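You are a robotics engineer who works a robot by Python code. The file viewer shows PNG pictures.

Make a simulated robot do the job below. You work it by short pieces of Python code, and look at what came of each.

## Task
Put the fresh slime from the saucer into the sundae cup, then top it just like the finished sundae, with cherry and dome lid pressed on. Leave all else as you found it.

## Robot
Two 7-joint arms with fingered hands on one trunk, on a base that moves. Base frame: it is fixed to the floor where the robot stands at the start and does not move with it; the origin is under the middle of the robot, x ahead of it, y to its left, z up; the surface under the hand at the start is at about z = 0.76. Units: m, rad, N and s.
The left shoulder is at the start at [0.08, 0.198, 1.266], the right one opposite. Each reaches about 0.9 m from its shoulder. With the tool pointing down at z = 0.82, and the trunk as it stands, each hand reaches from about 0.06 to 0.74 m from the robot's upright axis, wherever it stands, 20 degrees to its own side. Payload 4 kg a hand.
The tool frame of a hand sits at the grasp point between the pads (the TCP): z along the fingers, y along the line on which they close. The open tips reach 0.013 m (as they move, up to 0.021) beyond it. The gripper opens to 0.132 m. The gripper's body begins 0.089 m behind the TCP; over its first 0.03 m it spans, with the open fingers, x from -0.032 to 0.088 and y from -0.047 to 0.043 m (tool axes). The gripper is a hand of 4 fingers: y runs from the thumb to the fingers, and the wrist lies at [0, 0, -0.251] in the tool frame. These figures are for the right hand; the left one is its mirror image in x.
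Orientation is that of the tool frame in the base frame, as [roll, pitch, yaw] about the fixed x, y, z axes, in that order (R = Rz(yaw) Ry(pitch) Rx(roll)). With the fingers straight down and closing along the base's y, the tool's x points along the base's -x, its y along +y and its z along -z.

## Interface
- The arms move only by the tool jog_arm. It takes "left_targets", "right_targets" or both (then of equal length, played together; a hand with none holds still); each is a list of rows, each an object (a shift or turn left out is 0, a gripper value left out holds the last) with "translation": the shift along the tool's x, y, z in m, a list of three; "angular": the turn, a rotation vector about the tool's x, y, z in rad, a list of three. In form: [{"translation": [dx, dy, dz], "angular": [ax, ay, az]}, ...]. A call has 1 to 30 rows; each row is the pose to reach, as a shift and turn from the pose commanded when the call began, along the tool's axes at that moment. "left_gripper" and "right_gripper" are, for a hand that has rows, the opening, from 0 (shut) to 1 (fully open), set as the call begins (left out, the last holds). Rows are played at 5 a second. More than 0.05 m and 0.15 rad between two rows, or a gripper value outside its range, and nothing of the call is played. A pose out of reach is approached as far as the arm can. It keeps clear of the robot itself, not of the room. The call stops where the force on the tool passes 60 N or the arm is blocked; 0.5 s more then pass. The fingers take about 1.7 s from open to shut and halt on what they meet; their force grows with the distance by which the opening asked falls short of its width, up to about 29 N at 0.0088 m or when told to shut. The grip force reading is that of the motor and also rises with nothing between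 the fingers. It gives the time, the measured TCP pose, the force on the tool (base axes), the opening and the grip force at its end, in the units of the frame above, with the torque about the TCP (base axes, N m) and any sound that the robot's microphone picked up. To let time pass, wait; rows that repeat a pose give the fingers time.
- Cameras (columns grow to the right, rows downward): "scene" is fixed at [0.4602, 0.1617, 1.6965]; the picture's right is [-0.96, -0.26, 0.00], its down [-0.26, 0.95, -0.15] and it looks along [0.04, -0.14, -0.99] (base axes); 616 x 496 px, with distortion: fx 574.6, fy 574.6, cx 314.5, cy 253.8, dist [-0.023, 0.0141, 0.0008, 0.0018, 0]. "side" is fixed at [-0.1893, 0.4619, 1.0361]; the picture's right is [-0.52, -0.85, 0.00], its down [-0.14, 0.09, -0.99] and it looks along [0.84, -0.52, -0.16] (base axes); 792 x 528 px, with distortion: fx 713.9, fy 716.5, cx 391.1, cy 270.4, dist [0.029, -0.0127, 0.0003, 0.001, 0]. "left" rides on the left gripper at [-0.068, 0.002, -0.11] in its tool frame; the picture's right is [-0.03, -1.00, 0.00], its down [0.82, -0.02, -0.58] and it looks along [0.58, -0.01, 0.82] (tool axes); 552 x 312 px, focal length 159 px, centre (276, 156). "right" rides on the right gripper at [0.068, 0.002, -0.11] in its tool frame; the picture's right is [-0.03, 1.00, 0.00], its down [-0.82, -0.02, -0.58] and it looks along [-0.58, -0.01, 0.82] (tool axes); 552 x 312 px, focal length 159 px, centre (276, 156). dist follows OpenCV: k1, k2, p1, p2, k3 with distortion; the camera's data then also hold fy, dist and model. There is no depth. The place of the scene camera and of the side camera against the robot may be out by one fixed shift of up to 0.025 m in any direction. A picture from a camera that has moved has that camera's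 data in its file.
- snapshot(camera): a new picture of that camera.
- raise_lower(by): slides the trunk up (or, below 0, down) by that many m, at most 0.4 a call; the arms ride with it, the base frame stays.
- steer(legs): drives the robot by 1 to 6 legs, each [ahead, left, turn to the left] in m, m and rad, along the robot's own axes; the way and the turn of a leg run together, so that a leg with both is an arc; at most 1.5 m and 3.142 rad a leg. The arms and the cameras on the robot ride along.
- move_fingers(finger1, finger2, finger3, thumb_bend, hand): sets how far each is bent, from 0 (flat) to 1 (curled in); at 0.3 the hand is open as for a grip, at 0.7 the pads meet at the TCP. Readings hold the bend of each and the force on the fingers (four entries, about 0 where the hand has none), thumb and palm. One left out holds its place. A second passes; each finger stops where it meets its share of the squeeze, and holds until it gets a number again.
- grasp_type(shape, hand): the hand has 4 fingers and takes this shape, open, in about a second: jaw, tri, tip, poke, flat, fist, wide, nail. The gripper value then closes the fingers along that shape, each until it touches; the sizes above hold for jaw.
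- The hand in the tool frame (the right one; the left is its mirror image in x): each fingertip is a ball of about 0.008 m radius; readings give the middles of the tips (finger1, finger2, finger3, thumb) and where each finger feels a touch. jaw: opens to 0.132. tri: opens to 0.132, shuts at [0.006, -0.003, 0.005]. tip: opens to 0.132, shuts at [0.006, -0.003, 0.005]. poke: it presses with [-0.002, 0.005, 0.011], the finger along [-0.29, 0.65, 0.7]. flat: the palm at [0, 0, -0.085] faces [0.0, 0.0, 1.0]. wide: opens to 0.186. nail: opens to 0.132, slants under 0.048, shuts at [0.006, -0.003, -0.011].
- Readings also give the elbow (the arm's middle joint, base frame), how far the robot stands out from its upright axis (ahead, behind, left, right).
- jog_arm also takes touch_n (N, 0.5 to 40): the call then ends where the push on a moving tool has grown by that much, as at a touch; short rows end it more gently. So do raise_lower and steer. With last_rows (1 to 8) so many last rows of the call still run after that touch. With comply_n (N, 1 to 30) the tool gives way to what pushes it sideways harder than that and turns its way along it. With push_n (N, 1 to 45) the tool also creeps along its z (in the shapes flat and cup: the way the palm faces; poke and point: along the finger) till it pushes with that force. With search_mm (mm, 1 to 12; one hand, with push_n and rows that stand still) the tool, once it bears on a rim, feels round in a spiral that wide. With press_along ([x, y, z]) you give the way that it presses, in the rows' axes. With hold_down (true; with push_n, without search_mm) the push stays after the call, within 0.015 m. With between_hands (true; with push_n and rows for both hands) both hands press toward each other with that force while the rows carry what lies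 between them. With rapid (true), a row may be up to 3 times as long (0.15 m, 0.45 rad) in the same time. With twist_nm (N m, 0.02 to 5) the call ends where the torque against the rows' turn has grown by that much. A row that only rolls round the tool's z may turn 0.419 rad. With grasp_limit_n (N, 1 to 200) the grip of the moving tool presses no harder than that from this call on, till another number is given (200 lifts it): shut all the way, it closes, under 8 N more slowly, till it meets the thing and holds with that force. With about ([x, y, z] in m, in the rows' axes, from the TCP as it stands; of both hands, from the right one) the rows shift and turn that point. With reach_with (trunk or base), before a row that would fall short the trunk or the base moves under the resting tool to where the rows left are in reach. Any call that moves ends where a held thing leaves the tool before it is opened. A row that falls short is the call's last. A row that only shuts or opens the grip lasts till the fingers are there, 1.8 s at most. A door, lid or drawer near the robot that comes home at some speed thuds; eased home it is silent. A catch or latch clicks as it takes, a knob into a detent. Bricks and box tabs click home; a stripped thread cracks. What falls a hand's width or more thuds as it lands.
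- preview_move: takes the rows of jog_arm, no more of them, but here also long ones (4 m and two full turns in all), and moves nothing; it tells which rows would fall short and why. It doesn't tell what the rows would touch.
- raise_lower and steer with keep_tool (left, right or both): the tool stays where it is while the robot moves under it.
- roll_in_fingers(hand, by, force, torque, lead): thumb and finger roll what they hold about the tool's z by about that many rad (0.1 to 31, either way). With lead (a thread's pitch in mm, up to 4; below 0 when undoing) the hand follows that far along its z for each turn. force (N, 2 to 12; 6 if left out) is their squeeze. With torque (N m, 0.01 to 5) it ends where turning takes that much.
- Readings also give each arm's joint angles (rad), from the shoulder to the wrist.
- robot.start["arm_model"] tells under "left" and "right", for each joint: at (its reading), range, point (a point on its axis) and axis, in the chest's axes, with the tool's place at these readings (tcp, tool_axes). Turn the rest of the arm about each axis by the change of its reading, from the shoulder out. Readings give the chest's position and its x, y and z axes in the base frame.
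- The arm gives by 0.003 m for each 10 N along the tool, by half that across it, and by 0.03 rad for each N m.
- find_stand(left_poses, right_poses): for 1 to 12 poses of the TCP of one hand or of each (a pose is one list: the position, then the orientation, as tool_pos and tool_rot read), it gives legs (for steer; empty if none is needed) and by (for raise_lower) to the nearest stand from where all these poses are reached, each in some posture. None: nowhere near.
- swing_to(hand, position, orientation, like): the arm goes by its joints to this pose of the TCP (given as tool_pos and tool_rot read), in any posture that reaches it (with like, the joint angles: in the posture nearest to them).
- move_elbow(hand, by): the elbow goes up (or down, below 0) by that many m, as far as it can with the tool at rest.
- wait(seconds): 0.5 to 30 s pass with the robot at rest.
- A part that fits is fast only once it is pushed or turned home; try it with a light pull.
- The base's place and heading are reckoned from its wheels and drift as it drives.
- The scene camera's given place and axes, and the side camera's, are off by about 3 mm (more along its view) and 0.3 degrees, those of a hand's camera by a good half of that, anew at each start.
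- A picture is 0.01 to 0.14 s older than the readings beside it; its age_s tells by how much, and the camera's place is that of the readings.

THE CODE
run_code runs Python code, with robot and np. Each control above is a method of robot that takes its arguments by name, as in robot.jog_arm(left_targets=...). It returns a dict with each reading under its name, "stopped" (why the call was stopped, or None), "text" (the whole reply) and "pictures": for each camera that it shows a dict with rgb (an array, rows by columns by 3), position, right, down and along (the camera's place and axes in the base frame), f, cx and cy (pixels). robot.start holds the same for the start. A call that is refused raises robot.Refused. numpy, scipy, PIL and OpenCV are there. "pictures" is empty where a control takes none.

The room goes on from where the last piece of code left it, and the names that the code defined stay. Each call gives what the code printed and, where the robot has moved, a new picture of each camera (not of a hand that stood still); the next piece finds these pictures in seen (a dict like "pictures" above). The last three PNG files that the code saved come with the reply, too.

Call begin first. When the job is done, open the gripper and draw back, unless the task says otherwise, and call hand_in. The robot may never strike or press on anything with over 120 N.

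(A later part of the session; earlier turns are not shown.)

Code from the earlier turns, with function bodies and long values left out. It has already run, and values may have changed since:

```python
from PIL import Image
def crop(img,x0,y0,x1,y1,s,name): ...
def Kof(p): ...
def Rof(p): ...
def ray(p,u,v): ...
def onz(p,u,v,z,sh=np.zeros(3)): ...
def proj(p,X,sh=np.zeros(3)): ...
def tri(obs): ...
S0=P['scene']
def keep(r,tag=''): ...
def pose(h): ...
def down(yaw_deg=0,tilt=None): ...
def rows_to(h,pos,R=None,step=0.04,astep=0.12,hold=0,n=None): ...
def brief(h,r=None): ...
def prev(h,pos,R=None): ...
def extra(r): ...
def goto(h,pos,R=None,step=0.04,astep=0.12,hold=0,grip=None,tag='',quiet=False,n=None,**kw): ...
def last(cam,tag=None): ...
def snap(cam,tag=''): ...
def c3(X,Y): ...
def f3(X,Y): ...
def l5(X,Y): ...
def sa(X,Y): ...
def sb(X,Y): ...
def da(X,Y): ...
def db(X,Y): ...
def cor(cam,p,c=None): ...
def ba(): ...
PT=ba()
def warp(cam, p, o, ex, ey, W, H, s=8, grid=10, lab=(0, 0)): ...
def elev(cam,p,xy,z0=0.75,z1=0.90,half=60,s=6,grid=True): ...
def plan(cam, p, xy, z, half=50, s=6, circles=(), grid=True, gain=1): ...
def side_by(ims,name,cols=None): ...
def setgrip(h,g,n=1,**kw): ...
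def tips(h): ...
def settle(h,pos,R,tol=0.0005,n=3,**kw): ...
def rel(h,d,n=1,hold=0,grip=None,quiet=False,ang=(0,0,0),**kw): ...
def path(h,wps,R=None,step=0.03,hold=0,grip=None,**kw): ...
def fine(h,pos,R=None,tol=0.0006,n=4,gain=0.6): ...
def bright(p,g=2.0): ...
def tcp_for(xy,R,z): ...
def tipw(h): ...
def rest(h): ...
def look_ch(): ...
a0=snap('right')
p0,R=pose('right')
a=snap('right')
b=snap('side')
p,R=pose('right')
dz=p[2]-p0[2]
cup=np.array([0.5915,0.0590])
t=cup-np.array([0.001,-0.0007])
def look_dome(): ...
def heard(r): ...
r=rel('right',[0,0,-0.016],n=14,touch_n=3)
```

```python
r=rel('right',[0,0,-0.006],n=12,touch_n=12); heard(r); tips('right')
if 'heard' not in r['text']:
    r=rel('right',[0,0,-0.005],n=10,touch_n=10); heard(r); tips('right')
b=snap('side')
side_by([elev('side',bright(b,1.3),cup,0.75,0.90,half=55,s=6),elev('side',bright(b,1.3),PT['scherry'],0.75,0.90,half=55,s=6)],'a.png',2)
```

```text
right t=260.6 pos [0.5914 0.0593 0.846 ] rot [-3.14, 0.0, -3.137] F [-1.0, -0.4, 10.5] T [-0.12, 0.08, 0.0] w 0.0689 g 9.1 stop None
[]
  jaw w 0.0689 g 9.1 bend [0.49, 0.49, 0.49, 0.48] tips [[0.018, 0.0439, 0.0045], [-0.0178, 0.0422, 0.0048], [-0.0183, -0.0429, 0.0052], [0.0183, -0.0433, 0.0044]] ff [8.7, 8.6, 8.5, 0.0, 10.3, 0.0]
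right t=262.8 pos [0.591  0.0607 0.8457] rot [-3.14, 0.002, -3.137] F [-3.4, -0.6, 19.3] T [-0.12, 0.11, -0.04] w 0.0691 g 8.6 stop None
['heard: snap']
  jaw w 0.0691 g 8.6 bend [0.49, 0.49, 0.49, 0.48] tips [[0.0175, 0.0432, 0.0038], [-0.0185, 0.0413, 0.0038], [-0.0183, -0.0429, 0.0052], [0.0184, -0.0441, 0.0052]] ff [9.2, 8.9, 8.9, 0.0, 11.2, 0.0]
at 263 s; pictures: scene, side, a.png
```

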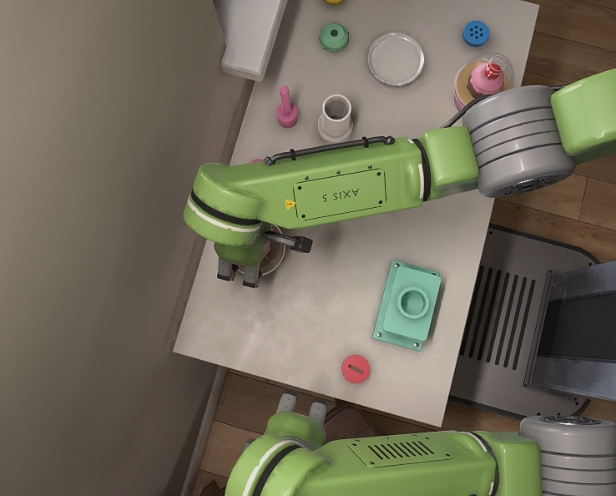

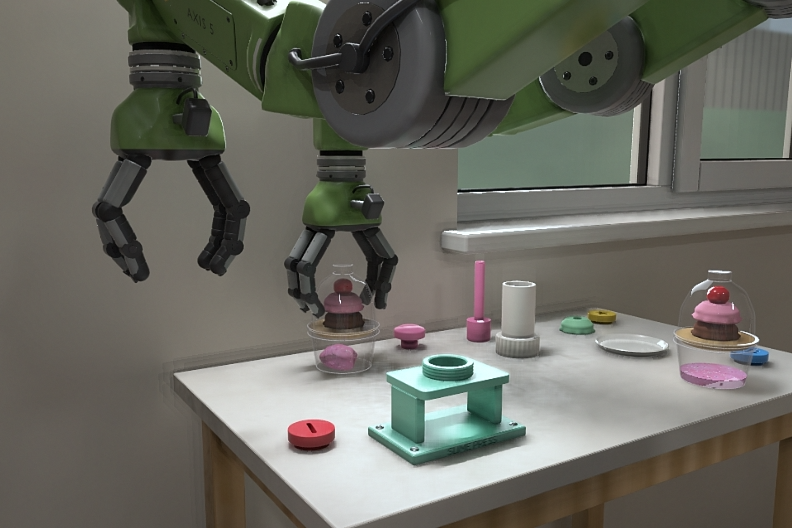

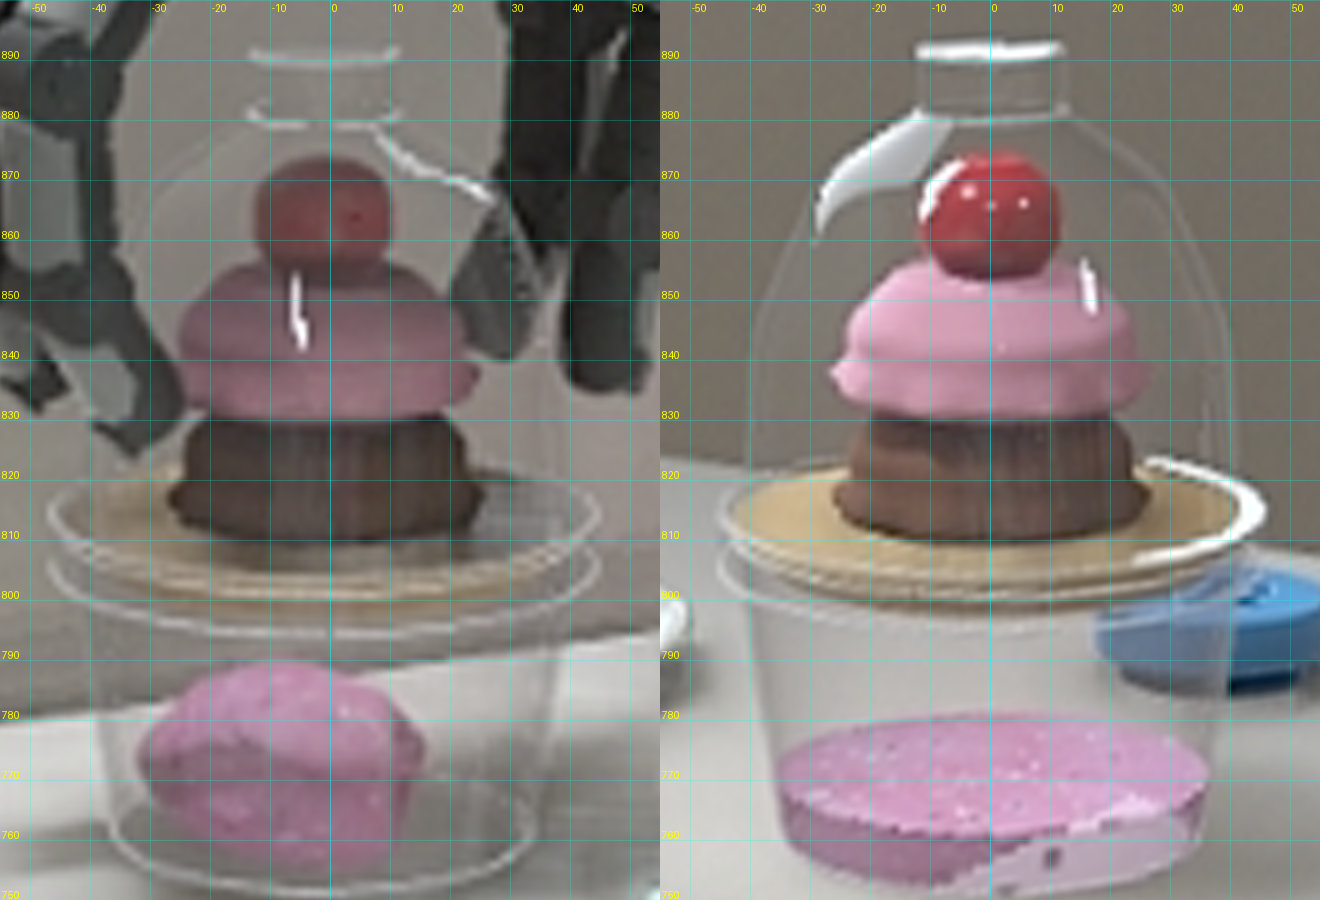

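```python
b0=snap('side')
r=rel('right',[0,0,0.010],n=5,hold=1); heard(r)
r=rel('right',[0,0,0.004],n=4,hold=2); heard(r); tips('right')
b=snap('side')
side_by([elev('side',bright(b0,1.3),cup,0.74,0.90,half=55,s=6),elev('side',bright(b,1.3),cup,0.74,0.90,half=55,s=6)],'a.png',2)
```

```text
right t=264.3 pos [0.5909 0.0607 0.8466] rot [-3.139, -0.002, -3.137] F [1.4, 1.3, 1.4] T [0.02, 0.03, 0.01] w 0.069 g 9.4 stop None
[]
right t=265.6 pos [0.5903 0.0608 0.8484] rot [-3.139, -0.002, -3.137] F [-0.5, -0.2, -1.8] T [0.0, -0.02, 0.01] w 0.069 g 8.7 stop None
[]
  jaw w 0.069 g 8.7 bend [0.49, 0.49, 0.49, 0.48] tips [[0.0177, 0.0418, 0.0045], [-0.0182, 0.0418, 0.0054], [-0.0183, -0.0429, 0.0052], [0.0183, -0.0425, 0.0048]] ff [7.6, 8.3, 7.7, 0.1, 8.4, 0.0]
at 266 s; pictures: scene, right, side, a.png
```

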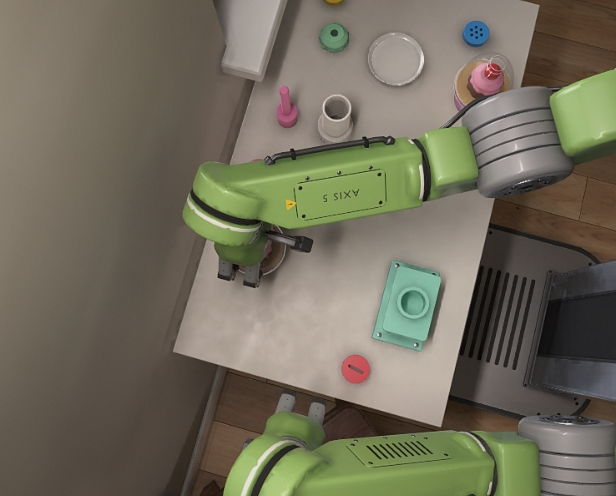

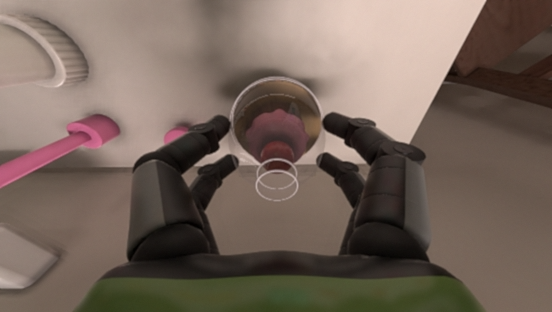

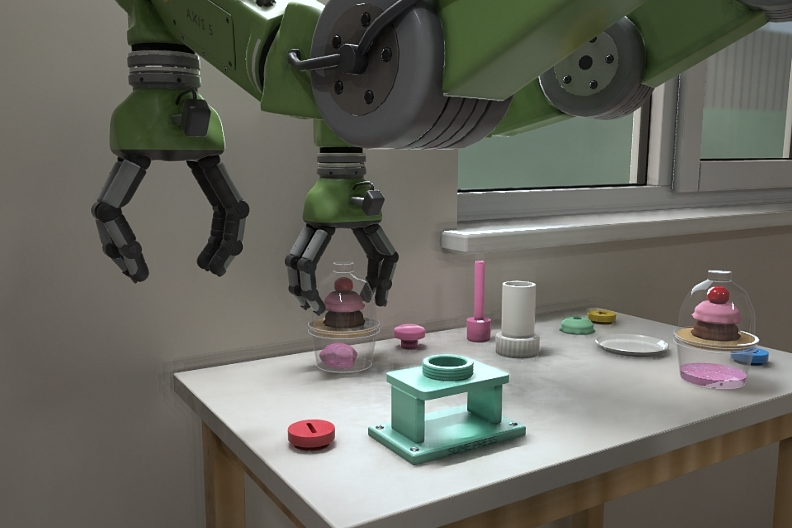

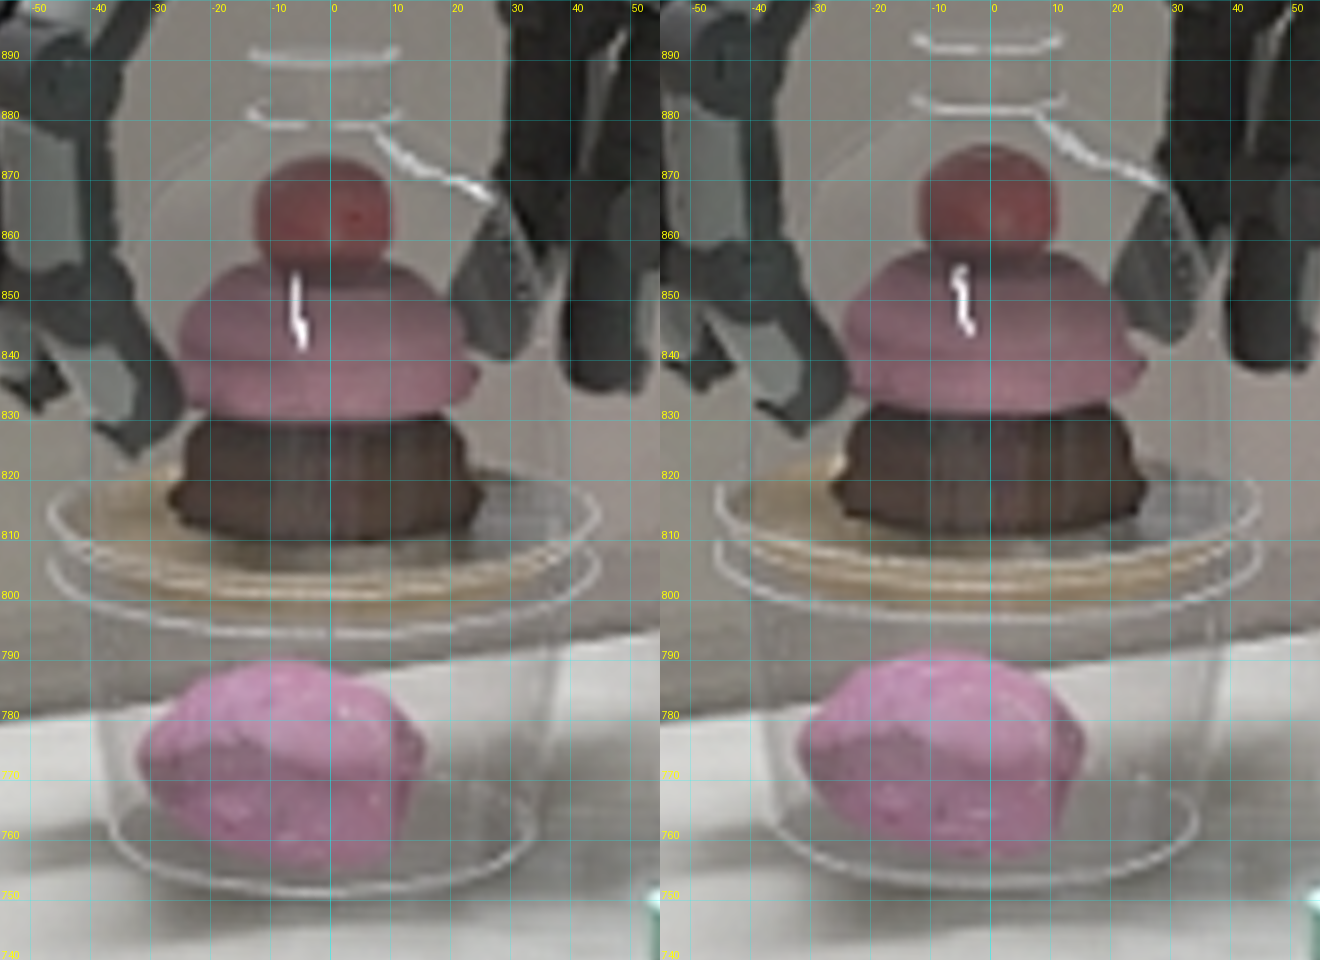

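```python
r=rel('right',[0,0,-0.005],n=6,touch_n=2.5); heard(r)
setgrip('right',0.75); tips('right')
r=rel('right',[0,0,0.085],n=5,hold=1); heard(r)
r=path('right',[[0.50,-0.08,0.945],[0.45,-0.22,0.945]],down(0),step=0.035,grip=1.0,hold=1); heard(r)
keep(robot.raise_lower(by=0.05)); setgrip('left',1.0)
r=keep(robot.wait(seconds=3)); heard(r); brief('right'); brief('left')
b=snap('side');c=snap('scene')
side_by([elev('side',bright(b,1.2),cup,0.74,0.90,half=55,s=6,grid=False),elev('side',bright(b,1.2),PT['scherry'],0.74,0.90,half=55,s=6,grid=False)],'a.png',2)
side_by([Image.fromarray(S0['rgb']),Image.fromarray(c['rgb'])],'b.png',2)
```

```text
right t=267.4 pos [0.5911 0.0587 0.8486] rot [-3.139, -0.002, -3.137] F [0.9, -0.1, -0.1] T [-0.02, 0.0, 0.02] w 0.069 g 8.7 stop stopped in row 6 (right hand): the force on the tool changed by as much as was asked; the commanded pose now lies on the row's line, as far along as the tool got
[]
  jaw w 0.0953 g 0.1 bend [0.4, 0.4, 0.4, 0.41] tips [[0.0176, 0.0563, 0.0051], [-0.0176, 0.0568, 0.0049], [-0.0169, -0.057, 0.0055], [0.0172, -0.0572, 0.0046]] ff [0.0, 0.1, 0.0, 0.0, 0.1, 0.1]
right t=270.3 pos [0.5911 0.0602 0.9319] rot [-3.14, 0.0, -3.137] F [-0.3, -0.7, 0.0] T [0.03, -0.03, 0.04] w 0.0953 g 0.1 stop None
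[]
right t=273.1 pos [ 0.4487 -0.2211  0.9449] rot [-3.14, -0.002, -3.139] F [-0.5, -0.5, -0.8] T [-0.03, -0.05, 0.02] w 0.1314 g 0.0 stop None
[]
[]
right t=278.7 pos [ 0.4491 -0.2205  0.9959] rot [-3.141, -0.003, 3.139] F [0.1, 0.0, 0.0] T [0.0, 0.01, 0.01] w 0.1314 g 0.1 stop None
left t=278.7 pos [0.4592 0.3001 0.9816] rot [-3.138, 0.005, 0.001] F [0.2, -0.3, 0.2] T [-0.03, 0.0, 0.0] w 0.131 g 0.0 stop None
at 279 s; pictures: scene, right, left, side, a.png, b.png
```

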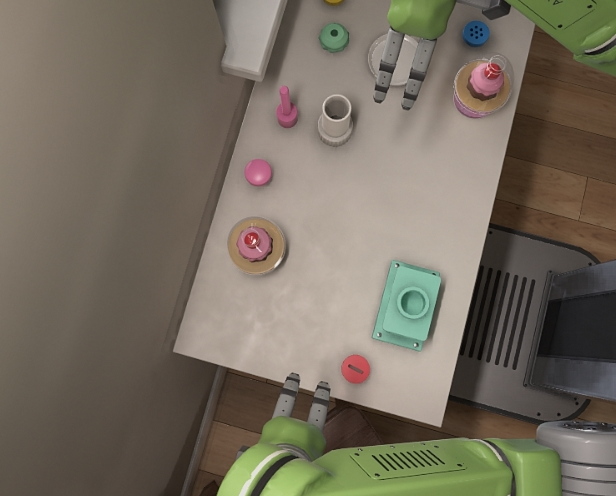

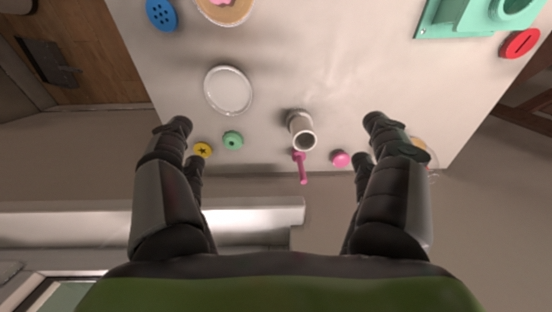

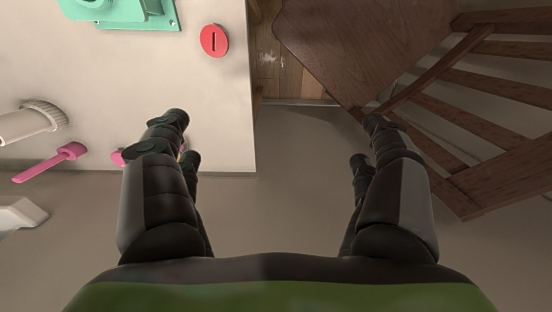

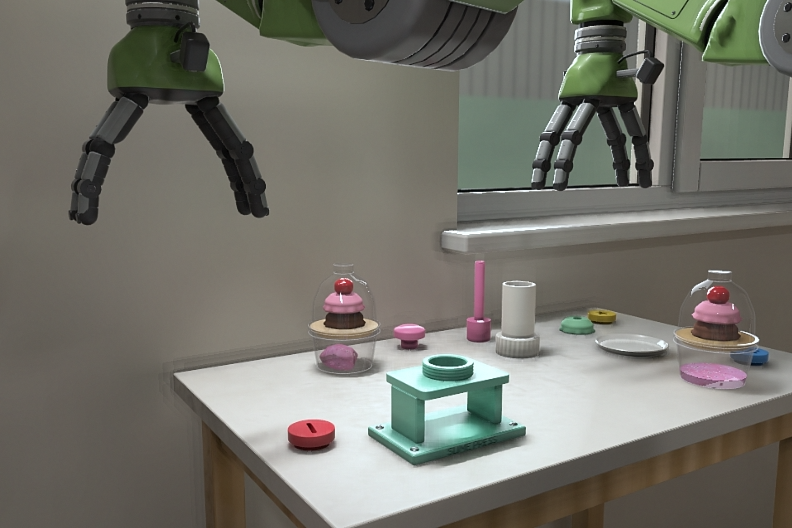

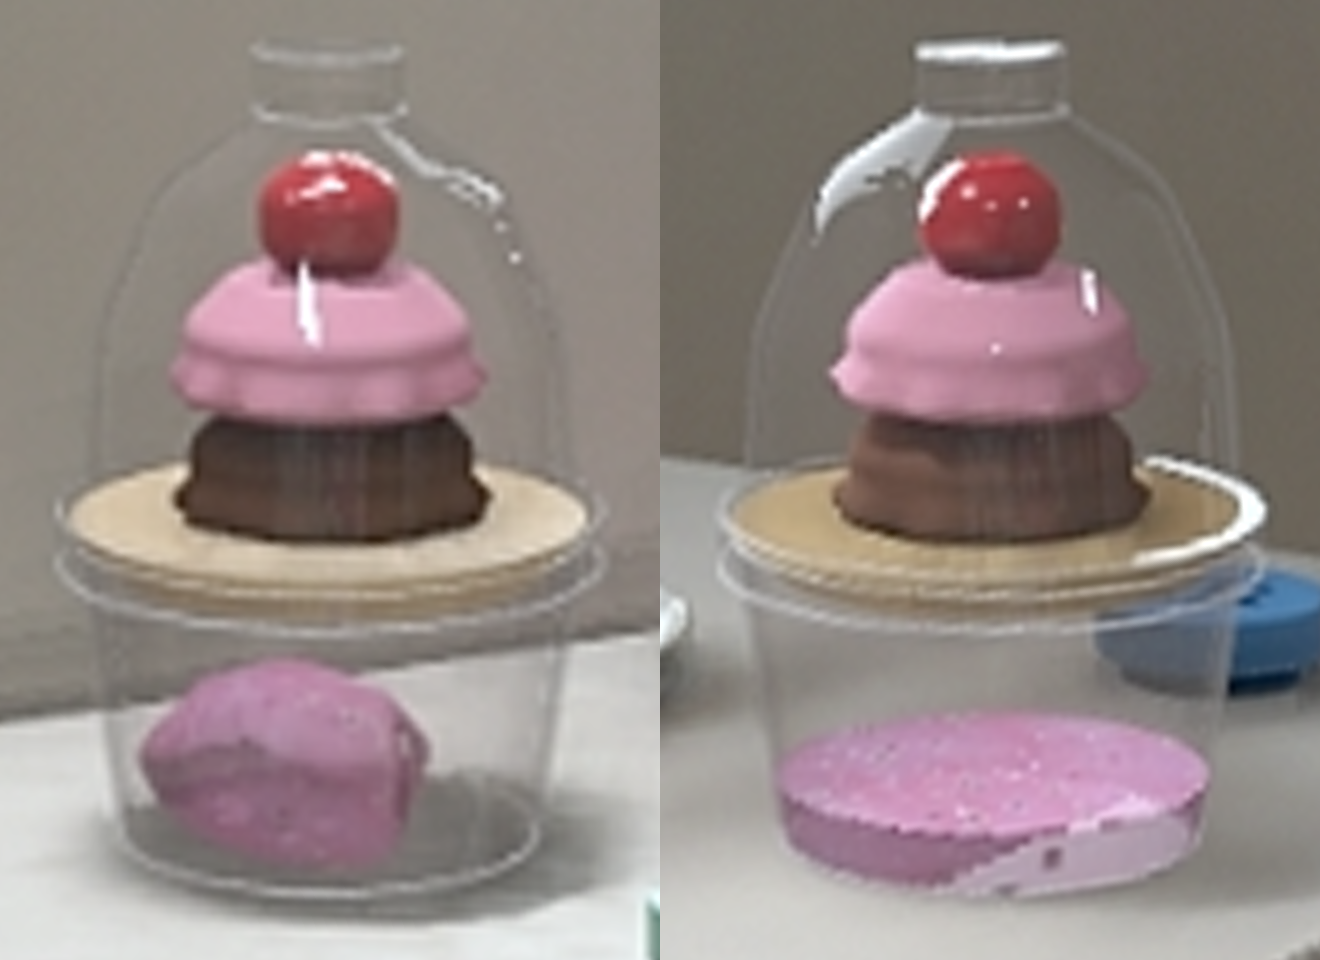

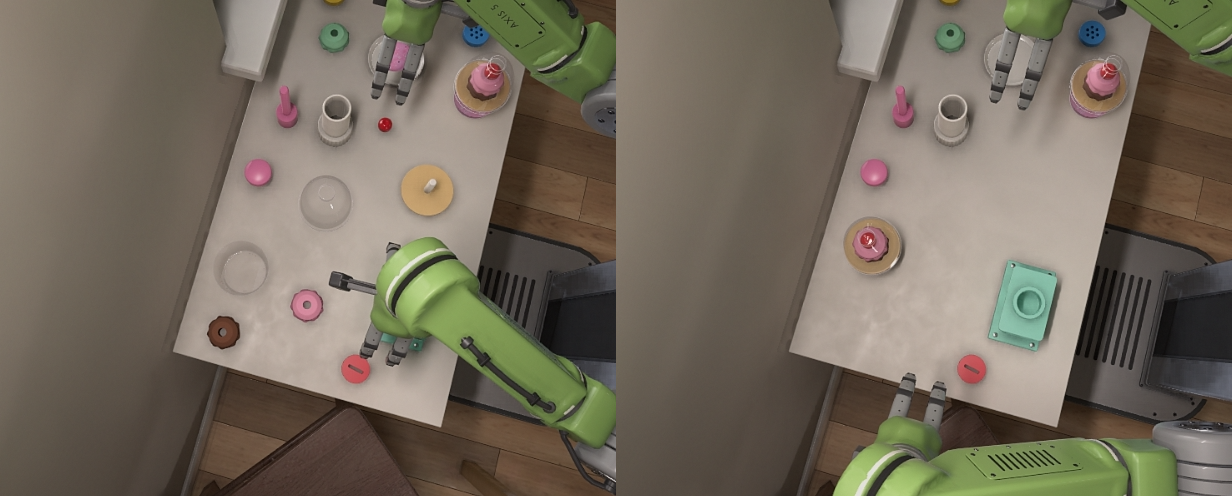

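Request:
hand_in()

```text
Handed in.
```

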